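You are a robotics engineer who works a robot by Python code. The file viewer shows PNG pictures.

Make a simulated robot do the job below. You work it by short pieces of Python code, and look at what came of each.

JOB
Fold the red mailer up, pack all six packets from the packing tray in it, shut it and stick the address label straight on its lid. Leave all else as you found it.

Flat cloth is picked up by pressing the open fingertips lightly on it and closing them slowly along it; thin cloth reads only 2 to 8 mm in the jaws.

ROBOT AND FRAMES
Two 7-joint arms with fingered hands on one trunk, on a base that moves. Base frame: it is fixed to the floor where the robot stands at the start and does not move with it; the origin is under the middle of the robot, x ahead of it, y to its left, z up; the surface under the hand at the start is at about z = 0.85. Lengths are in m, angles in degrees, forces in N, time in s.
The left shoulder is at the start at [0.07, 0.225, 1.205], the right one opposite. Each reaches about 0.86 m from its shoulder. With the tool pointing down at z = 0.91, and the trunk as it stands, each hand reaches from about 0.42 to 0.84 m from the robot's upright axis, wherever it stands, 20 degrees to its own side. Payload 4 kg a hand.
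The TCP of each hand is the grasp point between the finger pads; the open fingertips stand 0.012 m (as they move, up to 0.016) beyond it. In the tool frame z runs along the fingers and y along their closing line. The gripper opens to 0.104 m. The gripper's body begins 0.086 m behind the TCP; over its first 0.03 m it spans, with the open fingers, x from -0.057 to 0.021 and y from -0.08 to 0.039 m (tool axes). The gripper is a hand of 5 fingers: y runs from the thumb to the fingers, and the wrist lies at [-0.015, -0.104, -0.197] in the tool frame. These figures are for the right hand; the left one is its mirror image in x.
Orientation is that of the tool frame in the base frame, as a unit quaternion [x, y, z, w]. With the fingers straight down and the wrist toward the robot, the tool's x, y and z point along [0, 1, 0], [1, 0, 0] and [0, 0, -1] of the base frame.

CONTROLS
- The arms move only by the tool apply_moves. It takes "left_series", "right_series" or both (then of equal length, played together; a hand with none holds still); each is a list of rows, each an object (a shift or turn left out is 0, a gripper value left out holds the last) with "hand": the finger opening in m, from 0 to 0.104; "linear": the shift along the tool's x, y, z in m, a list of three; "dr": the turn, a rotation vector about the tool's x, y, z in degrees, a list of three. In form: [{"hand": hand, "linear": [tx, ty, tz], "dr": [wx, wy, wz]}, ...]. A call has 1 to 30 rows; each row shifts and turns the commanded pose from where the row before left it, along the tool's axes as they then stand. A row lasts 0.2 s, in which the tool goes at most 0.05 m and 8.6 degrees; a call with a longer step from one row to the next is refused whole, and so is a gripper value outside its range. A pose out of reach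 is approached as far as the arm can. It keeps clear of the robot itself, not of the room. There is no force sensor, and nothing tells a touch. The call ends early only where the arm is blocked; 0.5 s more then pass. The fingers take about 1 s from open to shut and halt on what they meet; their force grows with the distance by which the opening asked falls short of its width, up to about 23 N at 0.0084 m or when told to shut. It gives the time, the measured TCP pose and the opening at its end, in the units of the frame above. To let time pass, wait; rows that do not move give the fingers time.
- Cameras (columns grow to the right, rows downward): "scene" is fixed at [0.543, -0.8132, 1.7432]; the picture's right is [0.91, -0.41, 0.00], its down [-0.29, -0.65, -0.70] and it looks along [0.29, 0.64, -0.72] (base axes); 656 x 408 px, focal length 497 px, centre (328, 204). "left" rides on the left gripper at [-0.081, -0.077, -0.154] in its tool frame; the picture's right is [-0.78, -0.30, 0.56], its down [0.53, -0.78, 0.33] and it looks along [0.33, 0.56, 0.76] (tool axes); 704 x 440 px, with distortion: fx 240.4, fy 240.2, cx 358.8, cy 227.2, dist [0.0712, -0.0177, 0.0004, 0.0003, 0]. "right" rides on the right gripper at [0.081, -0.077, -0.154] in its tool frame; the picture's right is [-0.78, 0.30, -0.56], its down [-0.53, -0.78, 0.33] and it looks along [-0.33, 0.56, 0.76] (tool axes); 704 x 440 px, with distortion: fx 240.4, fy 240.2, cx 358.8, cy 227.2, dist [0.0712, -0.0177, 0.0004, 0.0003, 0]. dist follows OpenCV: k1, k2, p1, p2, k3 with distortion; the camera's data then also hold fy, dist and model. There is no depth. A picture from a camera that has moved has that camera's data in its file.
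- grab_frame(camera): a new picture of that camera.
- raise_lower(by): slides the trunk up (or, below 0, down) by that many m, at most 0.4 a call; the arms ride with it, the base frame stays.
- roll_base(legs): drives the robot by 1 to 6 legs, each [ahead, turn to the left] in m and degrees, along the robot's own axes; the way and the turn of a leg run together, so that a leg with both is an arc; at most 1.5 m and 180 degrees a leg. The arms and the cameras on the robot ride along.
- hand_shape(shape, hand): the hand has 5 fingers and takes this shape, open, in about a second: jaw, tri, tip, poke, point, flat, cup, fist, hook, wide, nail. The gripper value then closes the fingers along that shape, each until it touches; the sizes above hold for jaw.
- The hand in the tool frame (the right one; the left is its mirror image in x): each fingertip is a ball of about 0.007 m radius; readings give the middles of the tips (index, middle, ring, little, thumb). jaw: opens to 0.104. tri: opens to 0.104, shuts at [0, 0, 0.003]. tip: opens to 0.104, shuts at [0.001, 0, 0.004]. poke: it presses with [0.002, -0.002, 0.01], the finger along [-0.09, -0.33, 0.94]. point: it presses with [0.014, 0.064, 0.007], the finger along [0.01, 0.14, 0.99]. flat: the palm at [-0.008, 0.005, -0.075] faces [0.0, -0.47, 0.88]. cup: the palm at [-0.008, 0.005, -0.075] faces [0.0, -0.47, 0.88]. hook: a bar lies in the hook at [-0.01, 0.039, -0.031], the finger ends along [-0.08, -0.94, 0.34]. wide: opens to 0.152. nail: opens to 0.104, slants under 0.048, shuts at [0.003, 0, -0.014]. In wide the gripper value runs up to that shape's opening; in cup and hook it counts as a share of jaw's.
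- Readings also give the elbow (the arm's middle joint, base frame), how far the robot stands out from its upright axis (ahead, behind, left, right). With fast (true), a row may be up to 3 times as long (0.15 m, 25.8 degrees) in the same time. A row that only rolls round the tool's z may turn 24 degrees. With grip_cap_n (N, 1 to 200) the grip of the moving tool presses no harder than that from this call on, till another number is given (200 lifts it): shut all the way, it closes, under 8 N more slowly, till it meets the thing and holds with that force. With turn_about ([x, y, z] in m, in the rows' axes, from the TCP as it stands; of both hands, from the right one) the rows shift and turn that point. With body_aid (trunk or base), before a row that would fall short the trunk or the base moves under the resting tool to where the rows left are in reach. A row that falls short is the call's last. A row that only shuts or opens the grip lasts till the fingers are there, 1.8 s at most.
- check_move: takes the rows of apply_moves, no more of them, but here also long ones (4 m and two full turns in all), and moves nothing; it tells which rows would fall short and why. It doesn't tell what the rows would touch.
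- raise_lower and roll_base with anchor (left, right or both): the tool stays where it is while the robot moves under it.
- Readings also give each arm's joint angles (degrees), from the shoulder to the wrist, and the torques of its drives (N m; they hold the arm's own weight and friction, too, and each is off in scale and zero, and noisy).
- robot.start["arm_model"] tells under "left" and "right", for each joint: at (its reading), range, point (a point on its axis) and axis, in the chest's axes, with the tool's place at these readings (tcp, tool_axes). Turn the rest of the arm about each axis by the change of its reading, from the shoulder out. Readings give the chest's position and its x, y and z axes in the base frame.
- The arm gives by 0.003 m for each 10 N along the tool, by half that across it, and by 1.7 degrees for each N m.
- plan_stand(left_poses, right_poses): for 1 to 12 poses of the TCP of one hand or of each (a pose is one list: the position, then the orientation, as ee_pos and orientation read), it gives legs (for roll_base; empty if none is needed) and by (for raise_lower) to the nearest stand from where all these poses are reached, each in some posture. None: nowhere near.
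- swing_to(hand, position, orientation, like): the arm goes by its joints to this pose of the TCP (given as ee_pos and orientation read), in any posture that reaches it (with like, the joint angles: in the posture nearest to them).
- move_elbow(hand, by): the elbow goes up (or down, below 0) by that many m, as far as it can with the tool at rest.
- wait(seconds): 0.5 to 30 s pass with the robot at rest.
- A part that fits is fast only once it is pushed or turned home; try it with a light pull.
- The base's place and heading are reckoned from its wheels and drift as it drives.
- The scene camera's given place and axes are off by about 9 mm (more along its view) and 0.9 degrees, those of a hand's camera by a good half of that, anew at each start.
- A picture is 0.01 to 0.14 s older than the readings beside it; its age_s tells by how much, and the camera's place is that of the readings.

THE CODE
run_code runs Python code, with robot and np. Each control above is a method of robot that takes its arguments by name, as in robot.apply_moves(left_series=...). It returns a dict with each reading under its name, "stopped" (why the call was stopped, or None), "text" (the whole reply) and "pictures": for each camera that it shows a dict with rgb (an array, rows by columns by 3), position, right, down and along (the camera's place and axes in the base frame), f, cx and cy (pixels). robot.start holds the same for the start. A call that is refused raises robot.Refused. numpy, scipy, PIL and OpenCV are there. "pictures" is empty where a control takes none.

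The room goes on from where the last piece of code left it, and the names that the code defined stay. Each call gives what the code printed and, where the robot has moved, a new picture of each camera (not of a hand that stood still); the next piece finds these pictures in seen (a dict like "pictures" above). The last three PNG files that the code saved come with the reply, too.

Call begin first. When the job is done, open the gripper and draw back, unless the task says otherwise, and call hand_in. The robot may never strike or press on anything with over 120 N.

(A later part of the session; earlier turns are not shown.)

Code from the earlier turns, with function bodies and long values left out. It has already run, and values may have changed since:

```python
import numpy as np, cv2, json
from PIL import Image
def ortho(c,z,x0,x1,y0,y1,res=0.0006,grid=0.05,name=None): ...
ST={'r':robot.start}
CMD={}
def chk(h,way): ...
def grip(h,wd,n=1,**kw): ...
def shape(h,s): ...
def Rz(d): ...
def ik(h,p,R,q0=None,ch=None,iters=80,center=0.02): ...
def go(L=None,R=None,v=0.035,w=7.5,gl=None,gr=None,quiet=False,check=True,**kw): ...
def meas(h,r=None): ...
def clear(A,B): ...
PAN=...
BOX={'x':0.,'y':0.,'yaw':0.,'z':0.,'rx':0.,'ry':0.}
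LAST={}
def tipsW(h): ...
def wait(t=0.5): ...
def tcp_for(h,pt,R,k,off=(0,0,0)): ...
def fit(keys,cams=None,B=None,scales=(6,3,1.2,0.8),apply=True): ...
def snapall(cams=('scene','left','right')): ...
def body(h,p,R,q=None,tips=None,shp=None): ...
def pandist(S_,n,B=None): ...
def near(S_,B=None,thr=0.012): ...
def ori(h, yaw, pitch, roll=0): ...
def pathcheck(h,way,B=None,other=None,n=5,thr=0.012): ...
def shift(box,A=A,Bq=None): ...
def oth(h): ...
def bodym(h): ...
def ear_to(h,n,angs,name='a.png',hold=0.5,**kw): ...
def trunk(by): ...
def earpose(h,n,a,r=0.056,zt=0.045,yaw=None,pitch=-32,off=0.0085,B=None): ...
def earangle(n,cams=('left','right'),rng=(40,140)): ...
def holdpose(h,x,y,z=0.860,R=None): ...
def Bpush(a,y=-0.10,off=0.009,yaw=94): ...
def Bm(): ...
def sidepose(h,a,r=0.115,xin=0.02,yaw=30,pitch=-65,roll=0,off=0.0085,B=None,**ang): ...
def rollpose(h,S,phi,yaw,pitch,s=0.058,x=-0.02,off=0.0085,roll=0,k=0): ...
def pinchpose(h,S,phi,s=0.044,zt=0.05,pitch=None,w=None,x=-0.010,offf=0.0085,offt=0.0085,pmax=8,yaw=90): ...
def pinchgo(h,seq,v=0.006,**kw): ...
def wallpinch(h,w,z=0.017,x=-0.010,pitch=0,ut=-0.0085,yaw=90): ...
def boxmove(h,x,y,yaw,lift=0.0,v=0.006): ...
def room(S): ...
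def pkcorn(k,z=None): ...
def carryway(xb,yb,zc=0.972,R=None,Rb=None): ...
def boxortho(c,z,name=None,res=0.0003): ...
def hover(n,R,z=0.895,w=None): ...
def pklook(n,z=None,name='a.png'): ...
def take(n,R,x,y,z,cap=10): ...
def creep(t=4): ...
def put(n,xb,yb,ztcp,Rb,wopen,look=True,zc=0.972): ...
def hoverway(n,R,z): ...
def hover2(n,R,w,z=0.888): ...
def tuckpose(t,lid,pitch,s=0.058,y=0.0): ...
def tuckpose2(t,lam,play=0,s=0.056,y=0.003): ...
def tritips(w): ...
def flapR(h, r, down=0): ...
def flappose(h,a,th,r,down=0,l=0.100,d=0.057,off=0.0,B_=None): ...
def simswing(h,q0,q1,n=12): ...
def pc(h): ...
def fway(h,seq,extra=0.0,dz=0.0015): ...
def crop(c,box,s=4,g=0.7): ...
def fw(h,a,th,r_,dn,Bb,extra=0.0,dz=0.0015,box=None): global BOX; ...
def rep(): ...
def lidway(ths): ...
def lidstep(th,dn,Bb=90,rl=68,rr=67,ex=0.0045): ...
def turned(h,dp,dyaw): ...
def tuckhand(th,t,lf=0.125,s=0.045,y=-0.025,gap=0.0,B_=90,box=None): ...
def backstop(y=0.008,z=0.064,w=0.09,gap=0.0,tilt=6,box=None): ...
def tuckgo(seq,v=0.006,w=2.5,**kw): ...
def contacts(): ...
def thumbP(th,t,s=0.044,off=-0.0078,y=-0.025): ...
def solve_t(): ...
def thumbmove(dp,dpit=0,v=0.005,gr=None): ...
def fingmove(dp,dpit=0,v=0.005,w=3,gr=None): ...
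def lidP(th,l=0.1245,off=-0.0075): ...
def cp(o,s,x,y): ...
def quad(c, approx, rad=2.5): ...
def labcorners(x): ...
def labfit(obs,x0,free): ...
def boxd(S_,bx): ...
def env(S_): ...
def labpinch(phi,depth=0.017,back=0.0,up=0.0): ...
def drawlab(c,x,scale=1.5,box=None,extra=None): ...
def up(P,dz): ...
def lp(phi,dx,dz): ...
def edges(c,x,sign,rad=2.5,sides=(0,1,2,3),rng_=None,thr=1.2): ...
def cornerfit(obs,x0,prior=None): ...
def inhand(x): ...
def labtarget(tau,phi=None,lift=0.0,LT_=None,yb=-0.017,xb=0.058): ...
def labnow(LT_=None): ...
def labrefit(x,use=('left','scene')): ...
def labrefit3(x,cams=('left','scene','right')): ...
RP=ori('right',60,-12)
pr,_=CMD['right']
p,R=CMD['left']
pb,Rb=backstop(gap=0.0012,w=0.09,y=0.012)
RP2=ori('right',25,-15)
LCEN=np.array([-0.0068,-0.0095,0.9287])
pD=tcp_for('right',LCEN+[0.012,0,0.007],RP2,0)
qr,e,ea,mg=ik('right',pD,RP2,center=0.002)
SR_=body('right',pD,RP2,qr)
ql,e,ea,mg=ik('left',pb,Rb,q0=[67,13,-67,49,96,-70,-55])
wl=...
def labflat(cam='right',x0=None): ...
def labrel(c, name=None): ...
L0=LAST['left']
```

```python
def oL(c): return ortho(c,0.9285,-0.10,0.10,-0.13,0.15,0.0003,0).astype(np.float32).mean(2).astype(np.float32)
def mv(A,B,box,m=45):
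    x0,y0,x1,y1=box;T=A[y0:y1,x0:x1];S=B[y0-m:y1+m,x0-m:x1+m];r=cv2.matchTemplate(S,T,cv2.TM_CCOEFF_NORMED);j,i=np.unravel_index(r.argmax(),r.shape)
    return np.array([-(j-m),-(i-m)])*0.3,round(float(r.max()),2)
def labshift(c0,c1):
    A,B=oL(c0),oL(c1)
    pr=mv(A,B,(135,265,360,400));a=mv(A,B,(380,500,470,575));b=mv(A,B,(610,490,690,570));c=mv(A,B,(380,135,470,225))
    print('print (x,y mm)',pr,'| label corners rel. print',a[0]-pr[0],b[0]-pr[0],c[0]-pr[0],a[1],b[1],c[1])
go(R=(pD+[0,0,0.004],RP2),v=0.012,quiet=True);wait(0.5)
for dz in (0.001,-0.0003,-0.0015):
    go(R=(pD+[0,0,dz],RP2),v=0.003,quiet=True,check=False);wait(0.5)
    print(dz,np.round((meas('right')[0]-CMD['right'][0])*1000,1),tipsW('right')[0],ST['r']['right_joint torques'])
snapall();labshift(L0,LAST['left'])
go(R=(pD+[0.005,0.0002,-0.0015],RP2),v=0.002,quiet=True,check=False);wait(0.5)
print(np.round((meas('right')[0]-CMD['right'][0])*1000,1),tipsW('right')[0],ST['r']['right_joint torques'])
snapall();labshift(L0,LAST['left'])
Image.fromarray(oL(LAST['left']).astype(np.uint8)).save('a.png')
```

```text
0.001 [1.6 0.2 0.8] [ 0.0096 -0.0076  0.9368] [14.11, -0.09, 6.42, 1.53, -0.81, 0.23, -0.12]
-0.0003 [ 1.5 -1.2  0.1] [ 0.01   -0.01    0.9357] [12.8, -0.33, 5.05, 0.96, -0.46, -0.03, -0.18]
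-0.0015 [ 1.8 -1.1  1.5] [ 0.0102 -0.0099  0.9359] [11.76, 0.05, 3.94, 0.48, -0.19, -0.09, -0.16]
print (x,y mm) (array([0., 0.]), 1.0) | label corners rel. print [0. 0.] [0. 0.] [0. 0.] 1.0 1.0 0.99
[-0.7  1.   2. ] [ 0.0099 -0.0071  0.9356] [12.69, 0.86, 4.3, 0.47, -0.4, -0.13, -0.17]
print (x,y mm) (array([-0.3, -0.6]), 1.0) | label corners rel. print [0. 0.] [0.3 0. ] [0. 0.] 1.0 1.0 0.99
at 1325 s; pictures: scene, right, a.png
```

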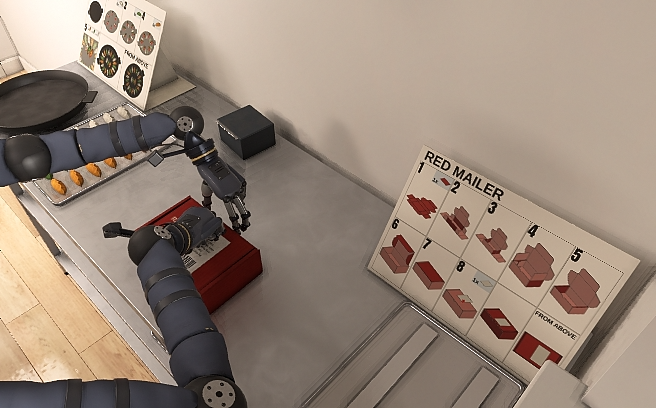

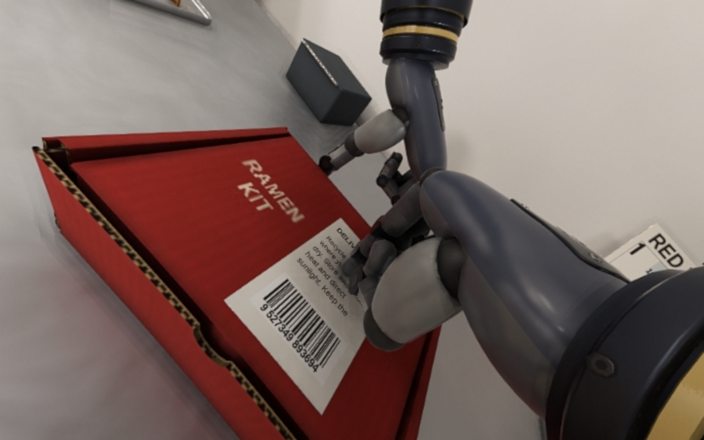

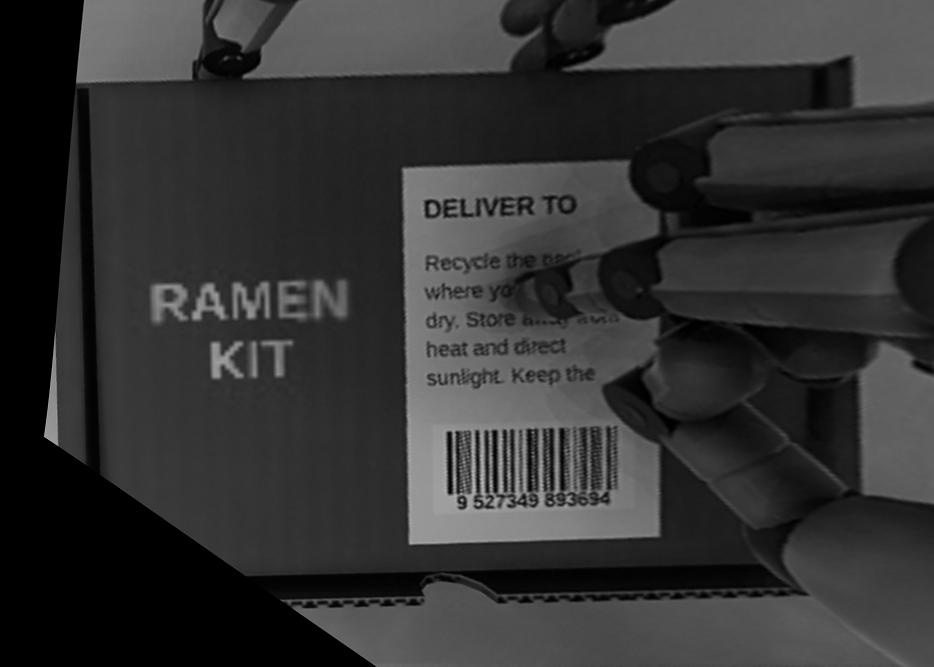

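```python
for dx in (0.010,0.015):
    go(R=(pD+[dx,0.0003,-0.0015],RP2),v=0.002,quiet=True,check=False);wait(0.5)
    print(np.round((meas('right')[0]-CMD['right'][0])*1000,1),tipsW('right')[0],ST['r']['right_fingertips'][0],ST['r']['right_joint torques'])
    snapall();labshift(L0,LAST['left'])
Image.fromarray(oL(LAST['left']).astype(np.uint8)).save('a.png')
```

```text
[-0.4  0.6  2.7] [ 0.0181 -0.0073  0.9371] [0.0023, 0.0011, 0.0025] [13.35, 0.46, 5.17, 0.39, -0.6, 0.02, -0.19]
print (x,y mm) (array([ 0. , -0.6]), 0.99) | label corners rel. print [0. 0.] [0. 0.] [0.  0.3] 1.0 1.0 0.99
[1.1 0.1 2.4] [ 0.026  -0.0074  0.9356] [0.0021, 0.0021, 0.004] [13.05, 0.71, 4.56, -0.02, -0.55, -0.2, -0.16]
print (x,y mm) (array([ 0. , -0.6]), 0.99) | label corners rel. print [0. 0.] [0. 0.] [0.  0.3] 1.0 1.0 0.99
at 1328 s; pictures: scene, right, a.png
```

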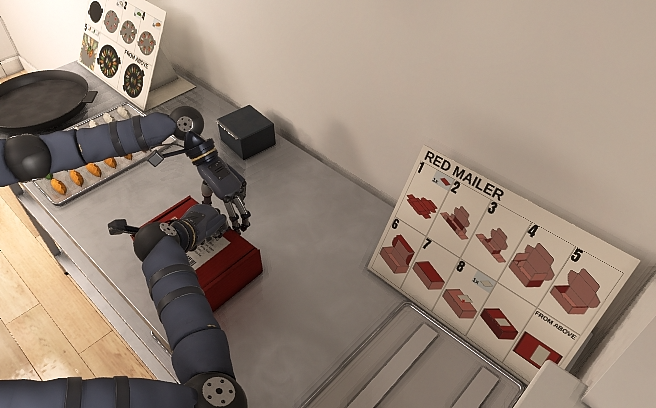

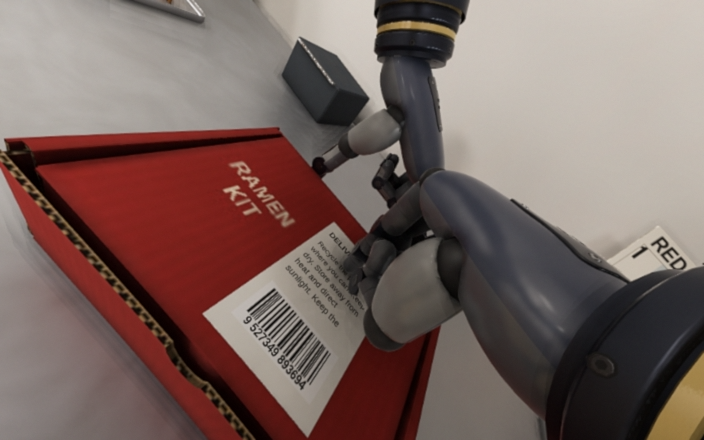

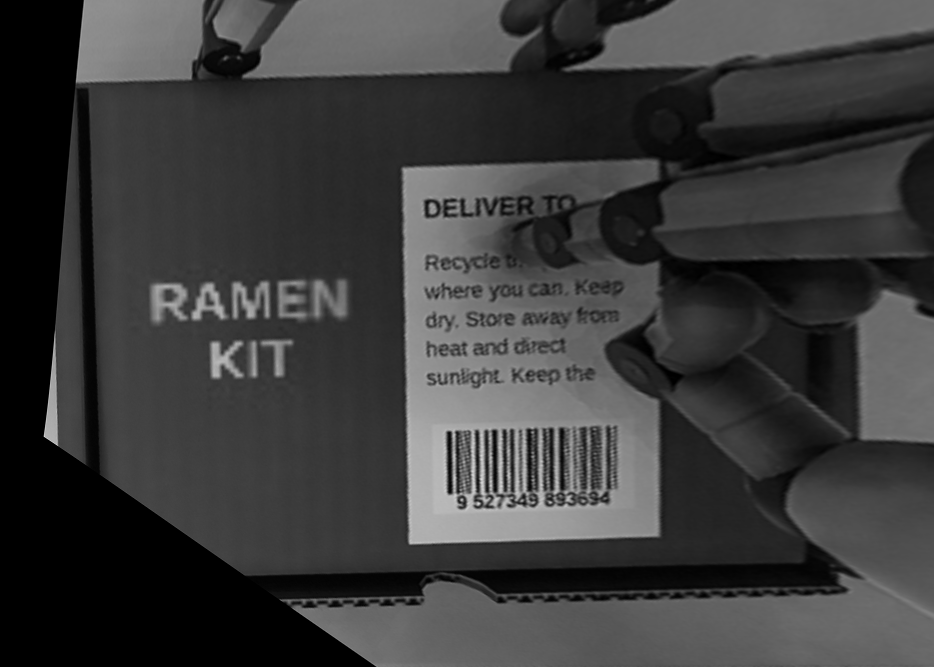

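```python
p,R=CMD['right'];go(R=(p+[0,0,0.012],R),v=0.008,quiet=True,check=False)
p,R=CMD['left']
wl=[(p+[0.015,0,0.0],R),(p+[0.03,0.02,0.06],R),(np.array([0.11,0.19,1.03]),ori('left',80,-10)),(np.array([0.0,0.25,1.05]),ori('left',75,-15))]
go(L=wl,v=0.025,w=5)
def press(dx,dy,deep=0.0055):
    c=LCEN+Rz(2)@np.array([dx,dy,0]);zt=0.9357+(dx-0.012)*0.0155
    P=tcp_for('right',[c[0],c[1],zt],RP2,0)
    go(R=[(P+[0,0,0.009],RP2)],v=0.015,quiet=True)
    go(R=[(P+[0,0,0.001],RP2),(P+[0,0,-deep],RP2)],v=0.004,quiet=True,check=False);wait(1.0)
    print((dx,dy),np.round((meas('right')[0]-CMD['right'][0])*1000,1),tipsW('right')[0],ST['r']['right_joint torques'][:4])
    go(R=[(P+[0,0,0.009],RP2)],v=0.006,quiet=True,check=False)
press(0,0)
press(0.044,0.025);press(0.044,-0.025)
snapall()
```

```text
left pos [-0.0005  0.2505  1.0489] err mm [-0.5  0.5 -1.1] ang 0.4 w 0.0903 tri q [43.2, 54.1, -28.4, 94.5, 104.3, -76.6, -49.6]
(0, 0) [1.2 0.6 4.7] [-0.007  -0.0091  0.9351] [10.96, 0.81, 3.46, 0.7]
(0.044, 0.025) [-1.2 -0.3  4.6] [0.0348 0.0175 0.9352] [12.11, -0.84, 3.48, -0.15]
(0.044, -0.025) [1.3 1.5 7.8] [ 0.0381 -0.0316  0.938 ] [11.46, 0.0, 3.1, 0.12]
at 1347 s; pictures: scene, right, left
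```

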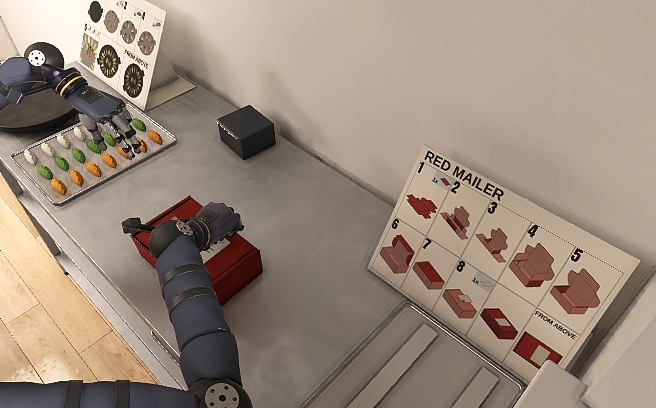

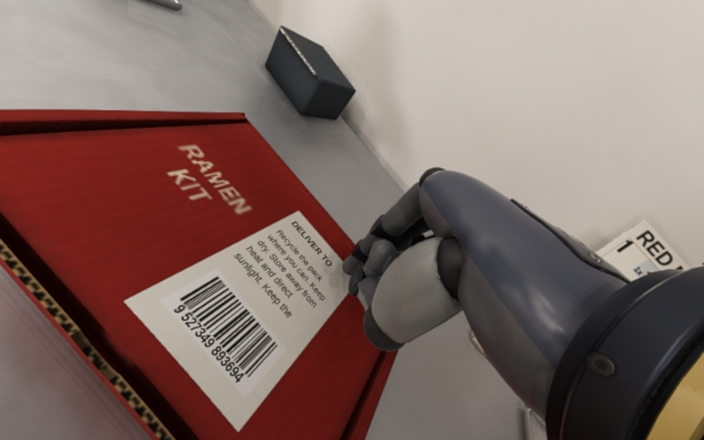

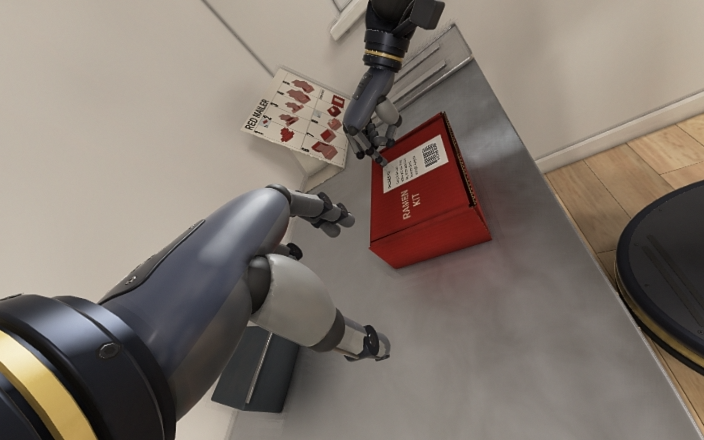

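```python
press(0,-0.026);press(-0.044,-0.025);press(-0.044,0.0);press(-0.044,0.025);press(0,0.026);press(0,0,0.009)
p,R=CMD['right']
go(R=[(p+[0,0,0.04],R),(np.array([-0.05,-0.12,1.04]),ori('right',40,-20)),(np.array([-0.08,-0.25,1.05]),ori('right',55,-25))],v=0.03)
print(room(bodym('right'))[0])
snapall();FIN0=dict(LAST)
crop('scene',(110,180,290,330),6,0.7).save('a.png')
```

```text
(0, -0.026) [1.5 0.3 6.7] [-0.0039 -0.034   0.9376] [10.35, 0.54, 3.12, -0.04]
(-0.044, -0.025) [2.5 0.2 3.9] [-0.0462 -0.0357  0.9336] [10.51, 1.34, 3.4, 0.92]
(-0.044, 0.0) [ 2.3 -0.6  2.9] [-0.0484 -0.0116  0.9322] [10.49, -0.48, 3.6, 1.59]
(-0.044, 0.025) [ 1.7 -0.3  4.8] [-0.0496  0.0139  0.9338] [10.77, -0.57, 3.56, 1.08]
(0, 0.026) [1.3 0.8 4.7] [-0.0064  0.0173  0.9348] [11.75, -0.13, 4.0, 0.5]
(0, 0) [2.4 2.2 9.6] [-0.0041 -0.0076  0.936 ] [8.44, 1.69, 0.28, -0.78]
right pos [-0.0776 -0.2488  1.0517] err mm [2.4 1.2 1.7] ang 0.0 w 0.0001 poke q [67.9, 87.6, -78.9, 118.7, 131.3, -29.8, -55.4]
wall 0.098 sill 0.131 card 0.364 tray 0.231
at 1376 s; pictures: scene, right, a.png
```

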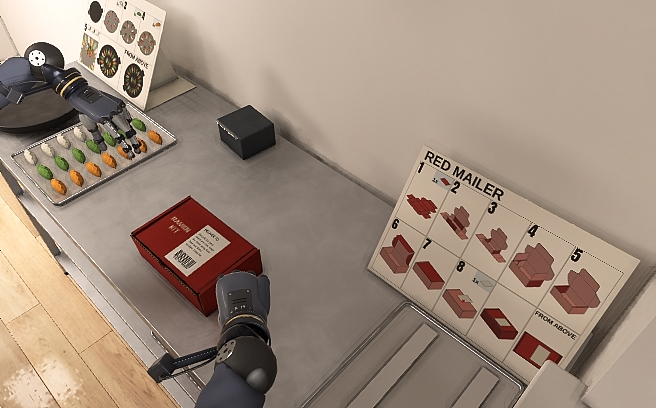

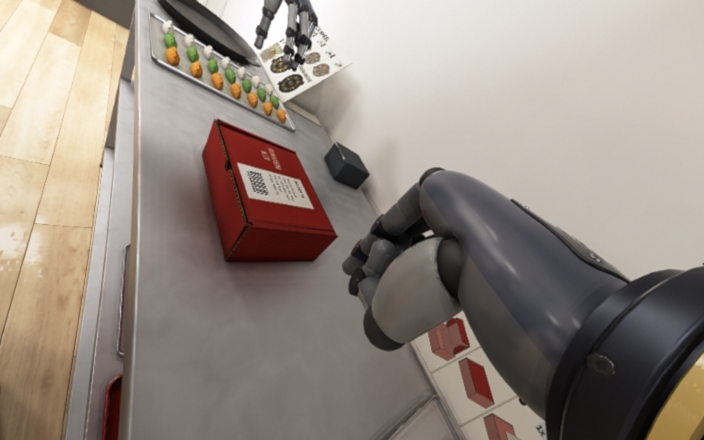

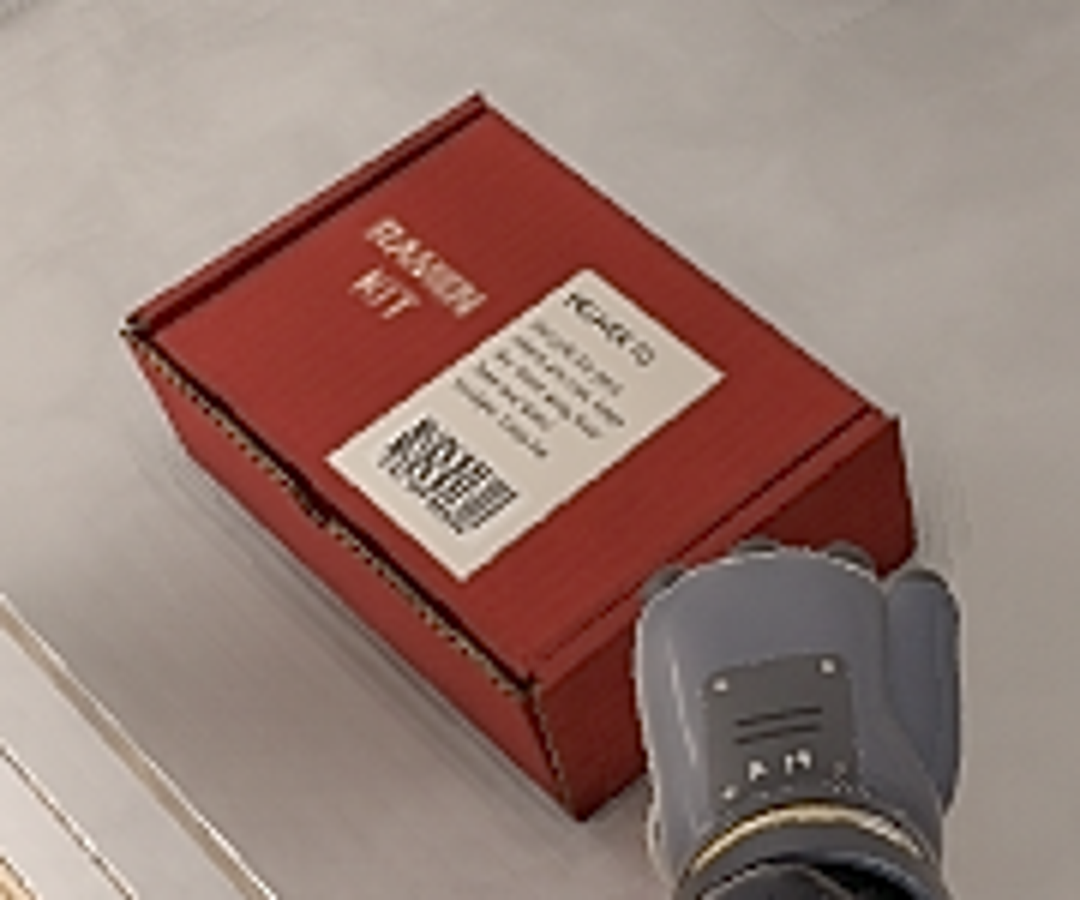

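```python
shape('right','jaw');shape('left','jaw')
wr=[(np.array([-0.10,-0.28,1.10]),ori('right',55,-25))];wl=[(np.array([-0.10,0.28,1.10]),ori('left',70,-15))]
pathcheck('right',wr,thr=0.03,n=2);
q,e,ea,mg=ik('right',*wr[0],center=0.001,iters=20);print(room(body('right',*wr[0],q))[0],mg)
go(L=wl,R=wr,v=0.025,w=5);print(room(bodym('right'))[0])
snapall();F1=dict(LAST)
wait(30);snapall();F2=dict(LAST)
for c in ('scene','left','right'):
    a=cv2.GaussianBlur(F1[c]['rgb'].astype(np.float32),(0,0),1.2);b=cv2.GaussianBlur(F2[c]['rgb'].astype(np.float32),(0,0),1.2)
    d=np.abs(a-b).max(2);print(c,'max diff %.1f'%d.max(),(d>15).sum())
b=fit(['x','y','yaw','F','B','SL','SR'],apply=False)
crop('scene',(110,180,290,330),6,0.7).save('a.png');crop('right',(150,90,380,300),4.5,0.7).save('b.png');crop('left',(330,110,560,320),4.5,0.7).save('c.png')
```

```text
right jaw [[0.006, 0.0538, 0.004], [-0.0114, 0.0509, 0.0042], [-0.0282, 0.0535, 0.0011], [-0.0434, 0.0468, -0.0159], [0.001, -0.0561, 0.0027]] 0.0944 None
left jaw [[-0.0063, 0.0583, 0.0033], [0.0116, 0.059, 0.0041], [0.0268, 0.0522, 0.0016], [0.0434, 0.0459, -0.0133], [-0.0002, -0.059, 0.0023]] 0.1019 None
wall 0.097 sill 0.144 card 0.375 tray 0.279 24.056912262923575
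left pos [-0.1015  0.2802  1.0982] err mm [-1.5  0.2 -1.8] ang 0.1 w 0.0985 jaw q [22.3, 80.5, -13.1, 115.9, 121.4, -63.1, -45.6]
right pos [-0.097  -0.2786  1.101 ] err mm [3.  1.4 1. ] ang 0.3 w 0.0961 jaw q [71.4, 94.3, -73.9, 119.7, 136.1, -38.6, -54.6]
wall 0.096 sill 0.140 card 0.373 tray 0.281
scene max diff 39.9 251
left max diff 33.4 167
right max diff 34.9 1054
fit x=0.0011(0.0003) y=0.0163(0.0004) yaw=1.5(0.2) F=87.9(1.2) B=89.5(0.3) SL=90.6(0.4) SR=84.1(0.8) med res 0.79 n 890
at 1411 s; pictures: scene, right, left, a.png, b.png, c.png
```

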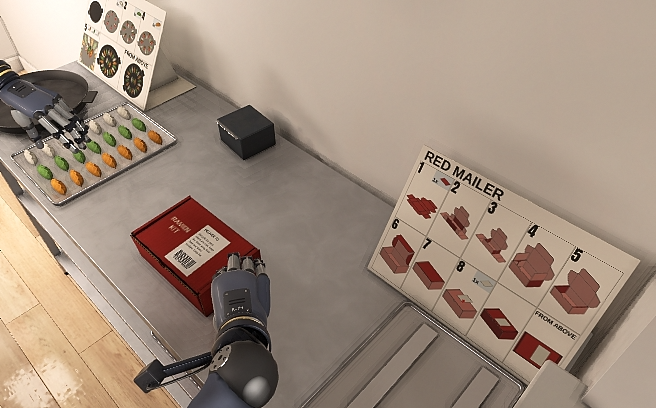

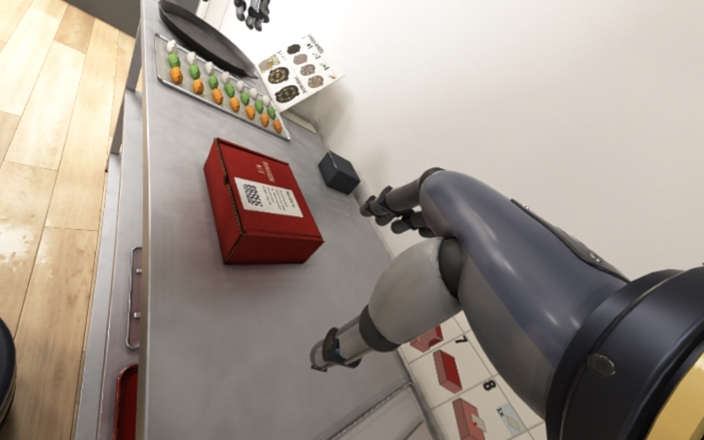

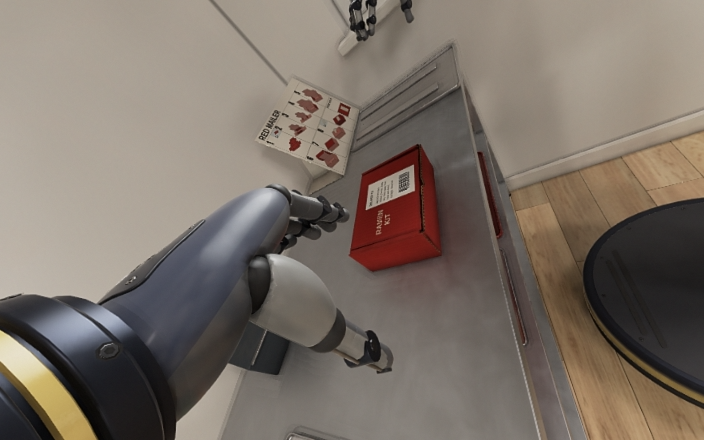

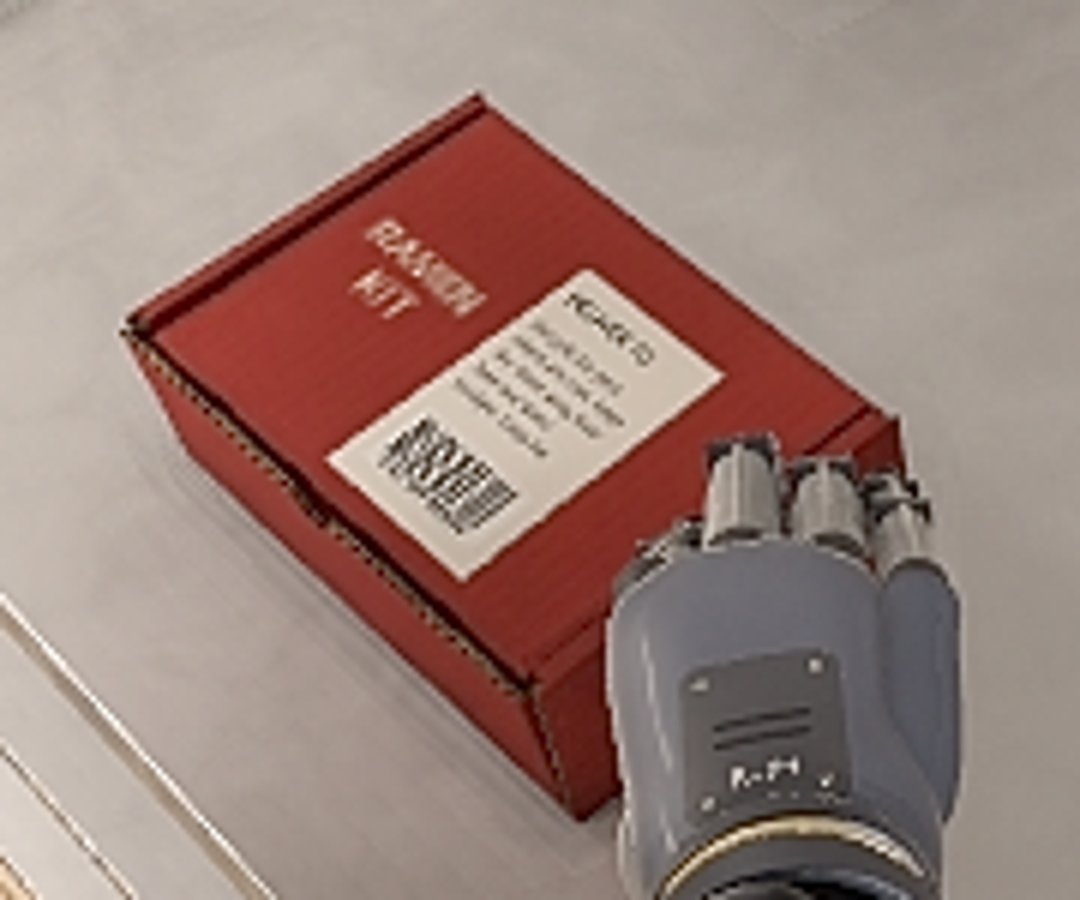

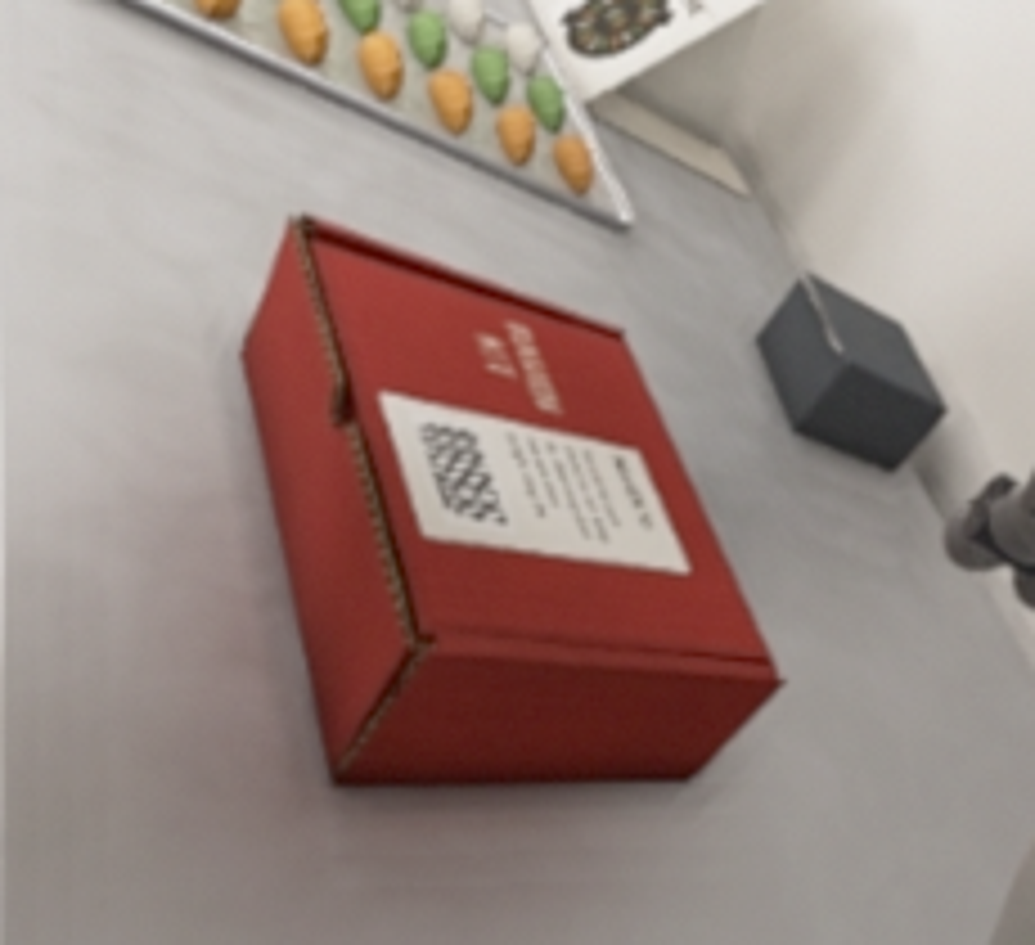

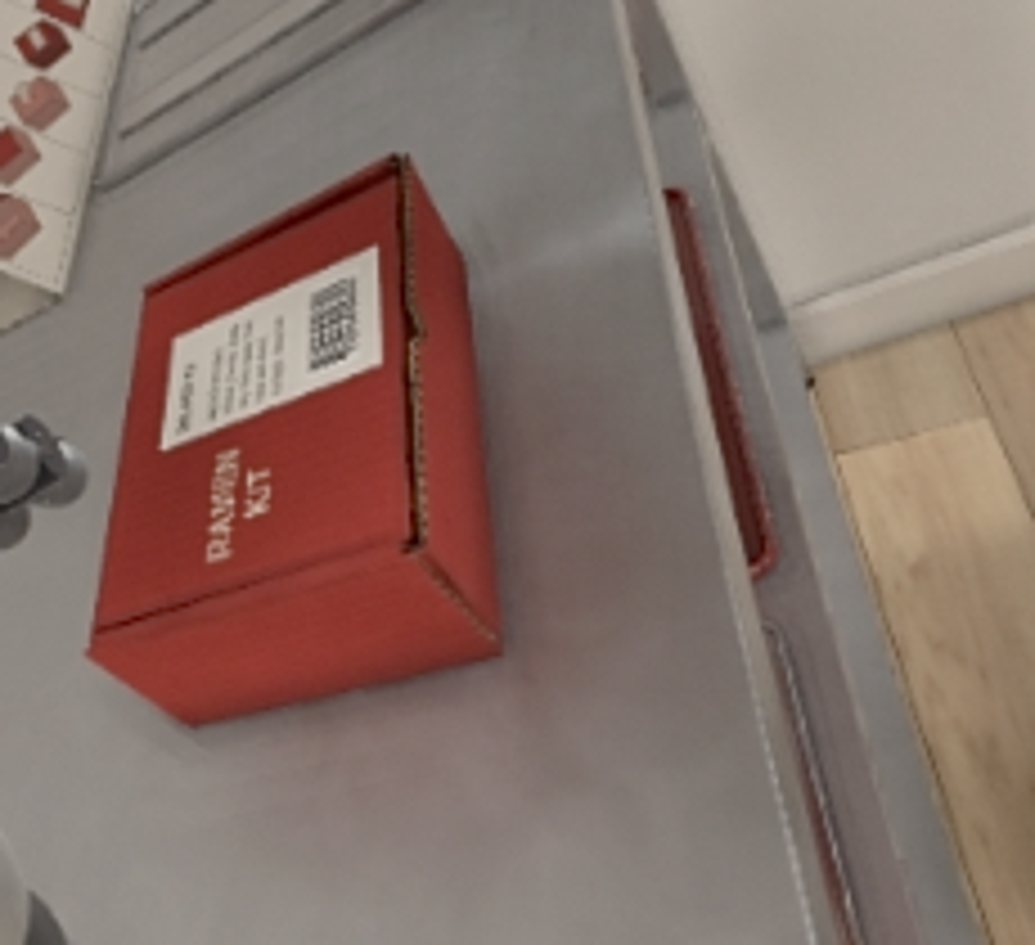

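```python
a=cv2.GaussianBlur(FIN0['scene']['rgb'].astype(np.float32),(0,0),1.0);b=cv2.GaussianBlur(F2['scene']['rgb'].astype(np.float32),(0,0),1.0)
print('box region max diff since the last press',np.abs(a-b).max(2)[190:320,125:205].max(),np.abs(a-b).max(2)[190:245,125:270].max())
A0=robot.start['pictures']['scene']['rgb'].astype(np.float32).mean(-1)
for nm,bx in [('packing tray',(330,295,420,330)),('mailer card',(400,150,640,300)),('printer',(240,118,282,162)),('dumplings',(100,110,180,180)),('dumplings2',(30,165,110,210)),('gyoza card',(95,12,170,100))]:
    print(nm,shift(bx,A0))
c=F2['scene'];x0=np.array([-0.007,-0.009,0.9283,2,-0.9,0,0.115,0.076])
for cam in ('scene','right','left'):
    c=F2[cam];x=x0
    for rad in (3,1.5): x=labfit([(c,edges(c,x,1,rad=rad,thr=1.0))],x,[0,1,3])
S=np.concatenate([robot.start['pictures']['scene']['rgb'],F2['scene']['rgb']],0).astype(np.uint8)
Image.fromarray(S).resize((984,1224),Image.BICUBIC).save('a.png')
for h in ('left','right'): print(h,min(pandist(bodym(h),n,BOX).min() for n in PAN))
```

```text
box region max diff since the last press 50.75688 16.050797
packing tray (0, 0, 0.7)
mailer card (0, 0, 0.98)
printer (0, 0, 0.48)
dumplings (0, 0, 0.71)
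dumplings2 (0, 0, 0.34)
gyoza card (0, 0, 0.84)
label [-0.0061 -0.0097  0.9283  2.1954 -0.9     0.      0.115   0.076 ] res 0.10
label [-0.0061 -0.0096  0.9283  2.2333 -0.9     0.      0.115   0.076 ] res 0.12
label [-0.0087 -0.0096  0.9283  2.8054 -0.9     0.      0.115   0.076 ] res 0.29
label [-0.0087 -0.0095  0.9283  2.6297 -0.9     0.      0.115   0.076 ] res 0.27
label [-0.002  -0.0106  0.9283  1.2556 -0.9     0.      0.115   0.076 ] res 0.26
label [-0.0021 -0.0107  0.9283  1.492  -0.9     0.      0.115   0.076 ] res 0.29
left 0.19923888302091677
right 0.22241790628532188
at 1411 s; pictures: a.png
```

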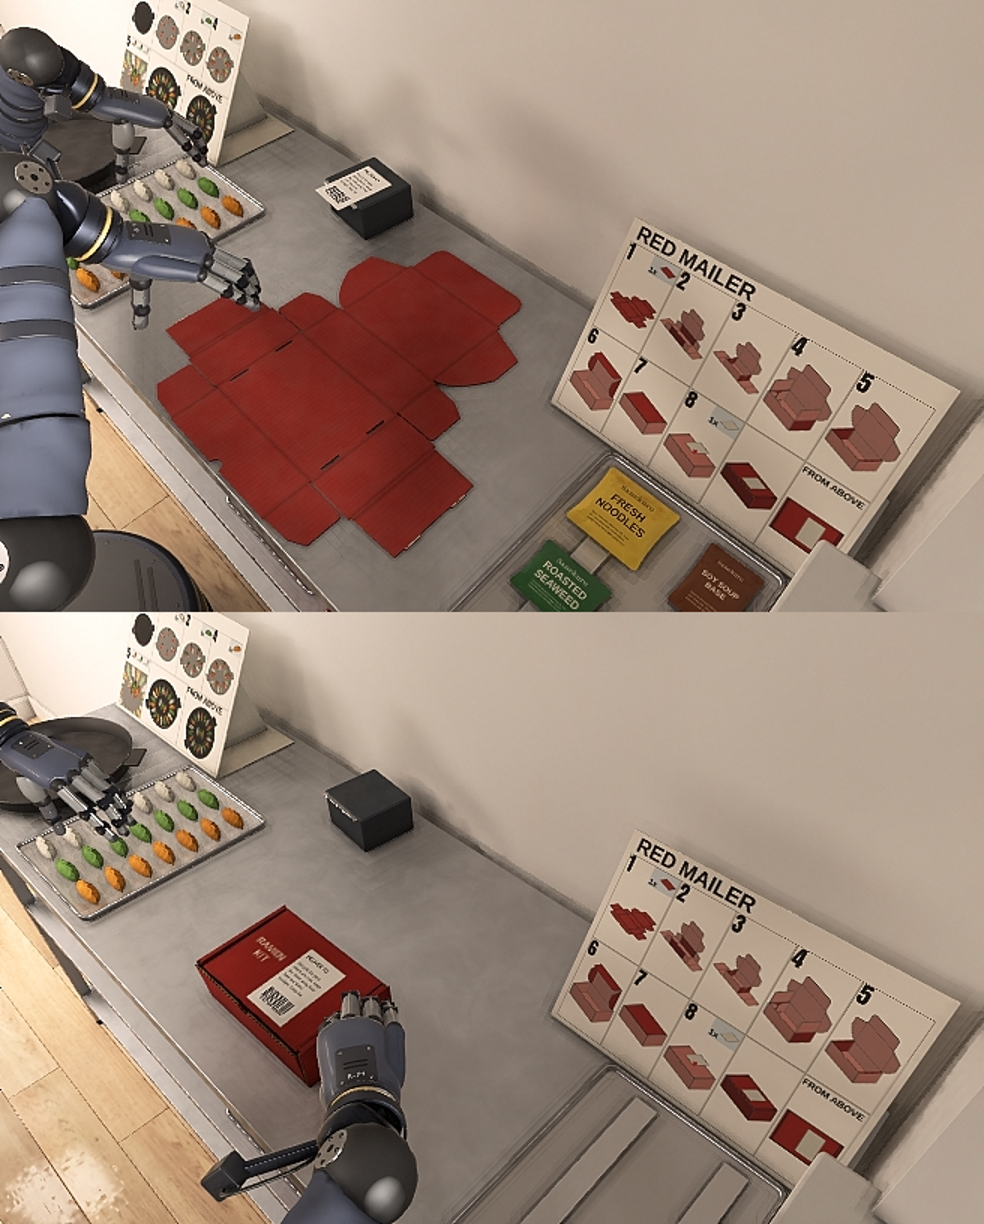

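```python
def df(A_,B_):
    a=cv2.GaussianBlur(A_['rgb'].astype(np.float32),(0,0),0.8);b=cv2.GaussianBlur(B_['rgb'].astype(np.float32),(0,0),0.8)
    return np.clip(np.abs(a-b).max(2)*5,0,255).astype(np.uint8)
im=np.concatenate([df(FIN0['scene'],F2['scene'])[180:340,110:290],df(F1['scene'],F2['scene'])[180:340,110:290]],1)
Image.fromarray(im).resize((1440,640),Image.NEAREST).save('a.png')
for nm,bx in [('lid print',(168,213,193,236)),('label near end',(163,248,200,275)),('front-left corner',(126,228,145,245))]:
    print(nm,shift(bx,FIN0['scene']['rgb'].astype(np.float32).mean(-1),F2['scene']['rgb'].astype(np.float32).mean(-1)))
```

```text
lid print (0, 0, 1.0)
label near end (0, 0, 1.0)
front-left corner (0, 0, 1.0)
at 1411 s; pictures: a.png
```

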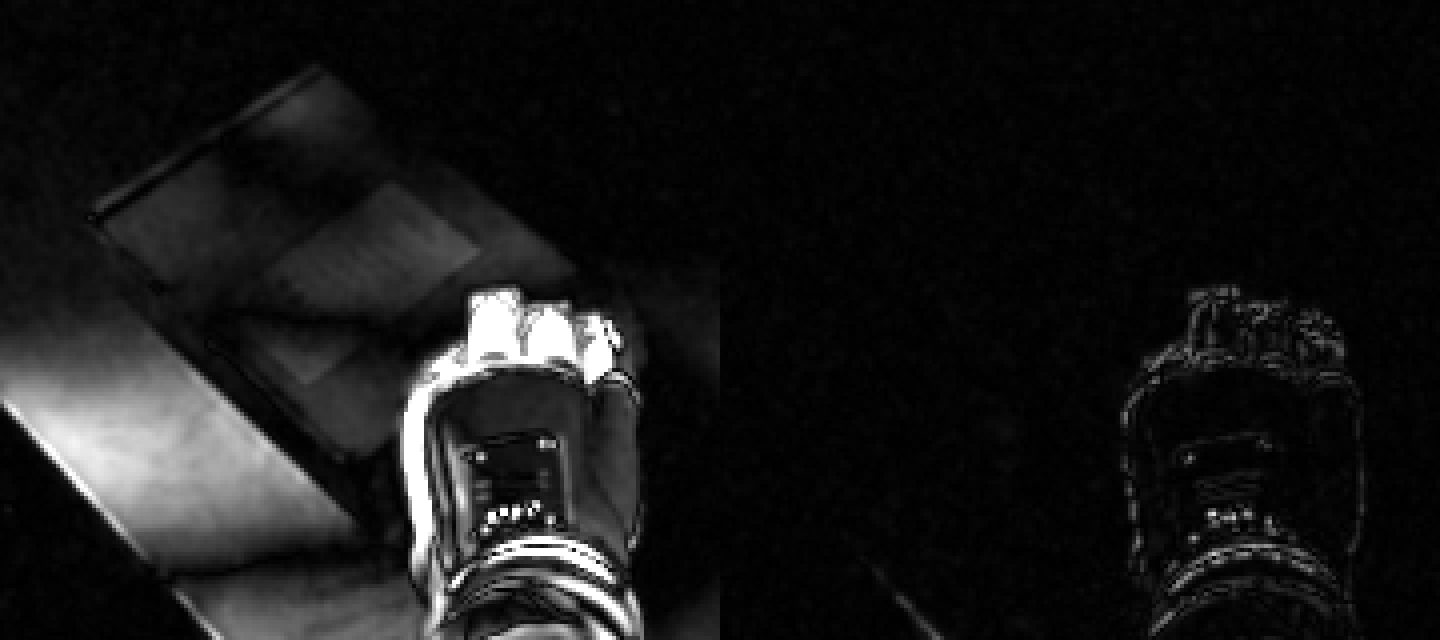

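Request:
hand_in()

```text
Handed in.
```

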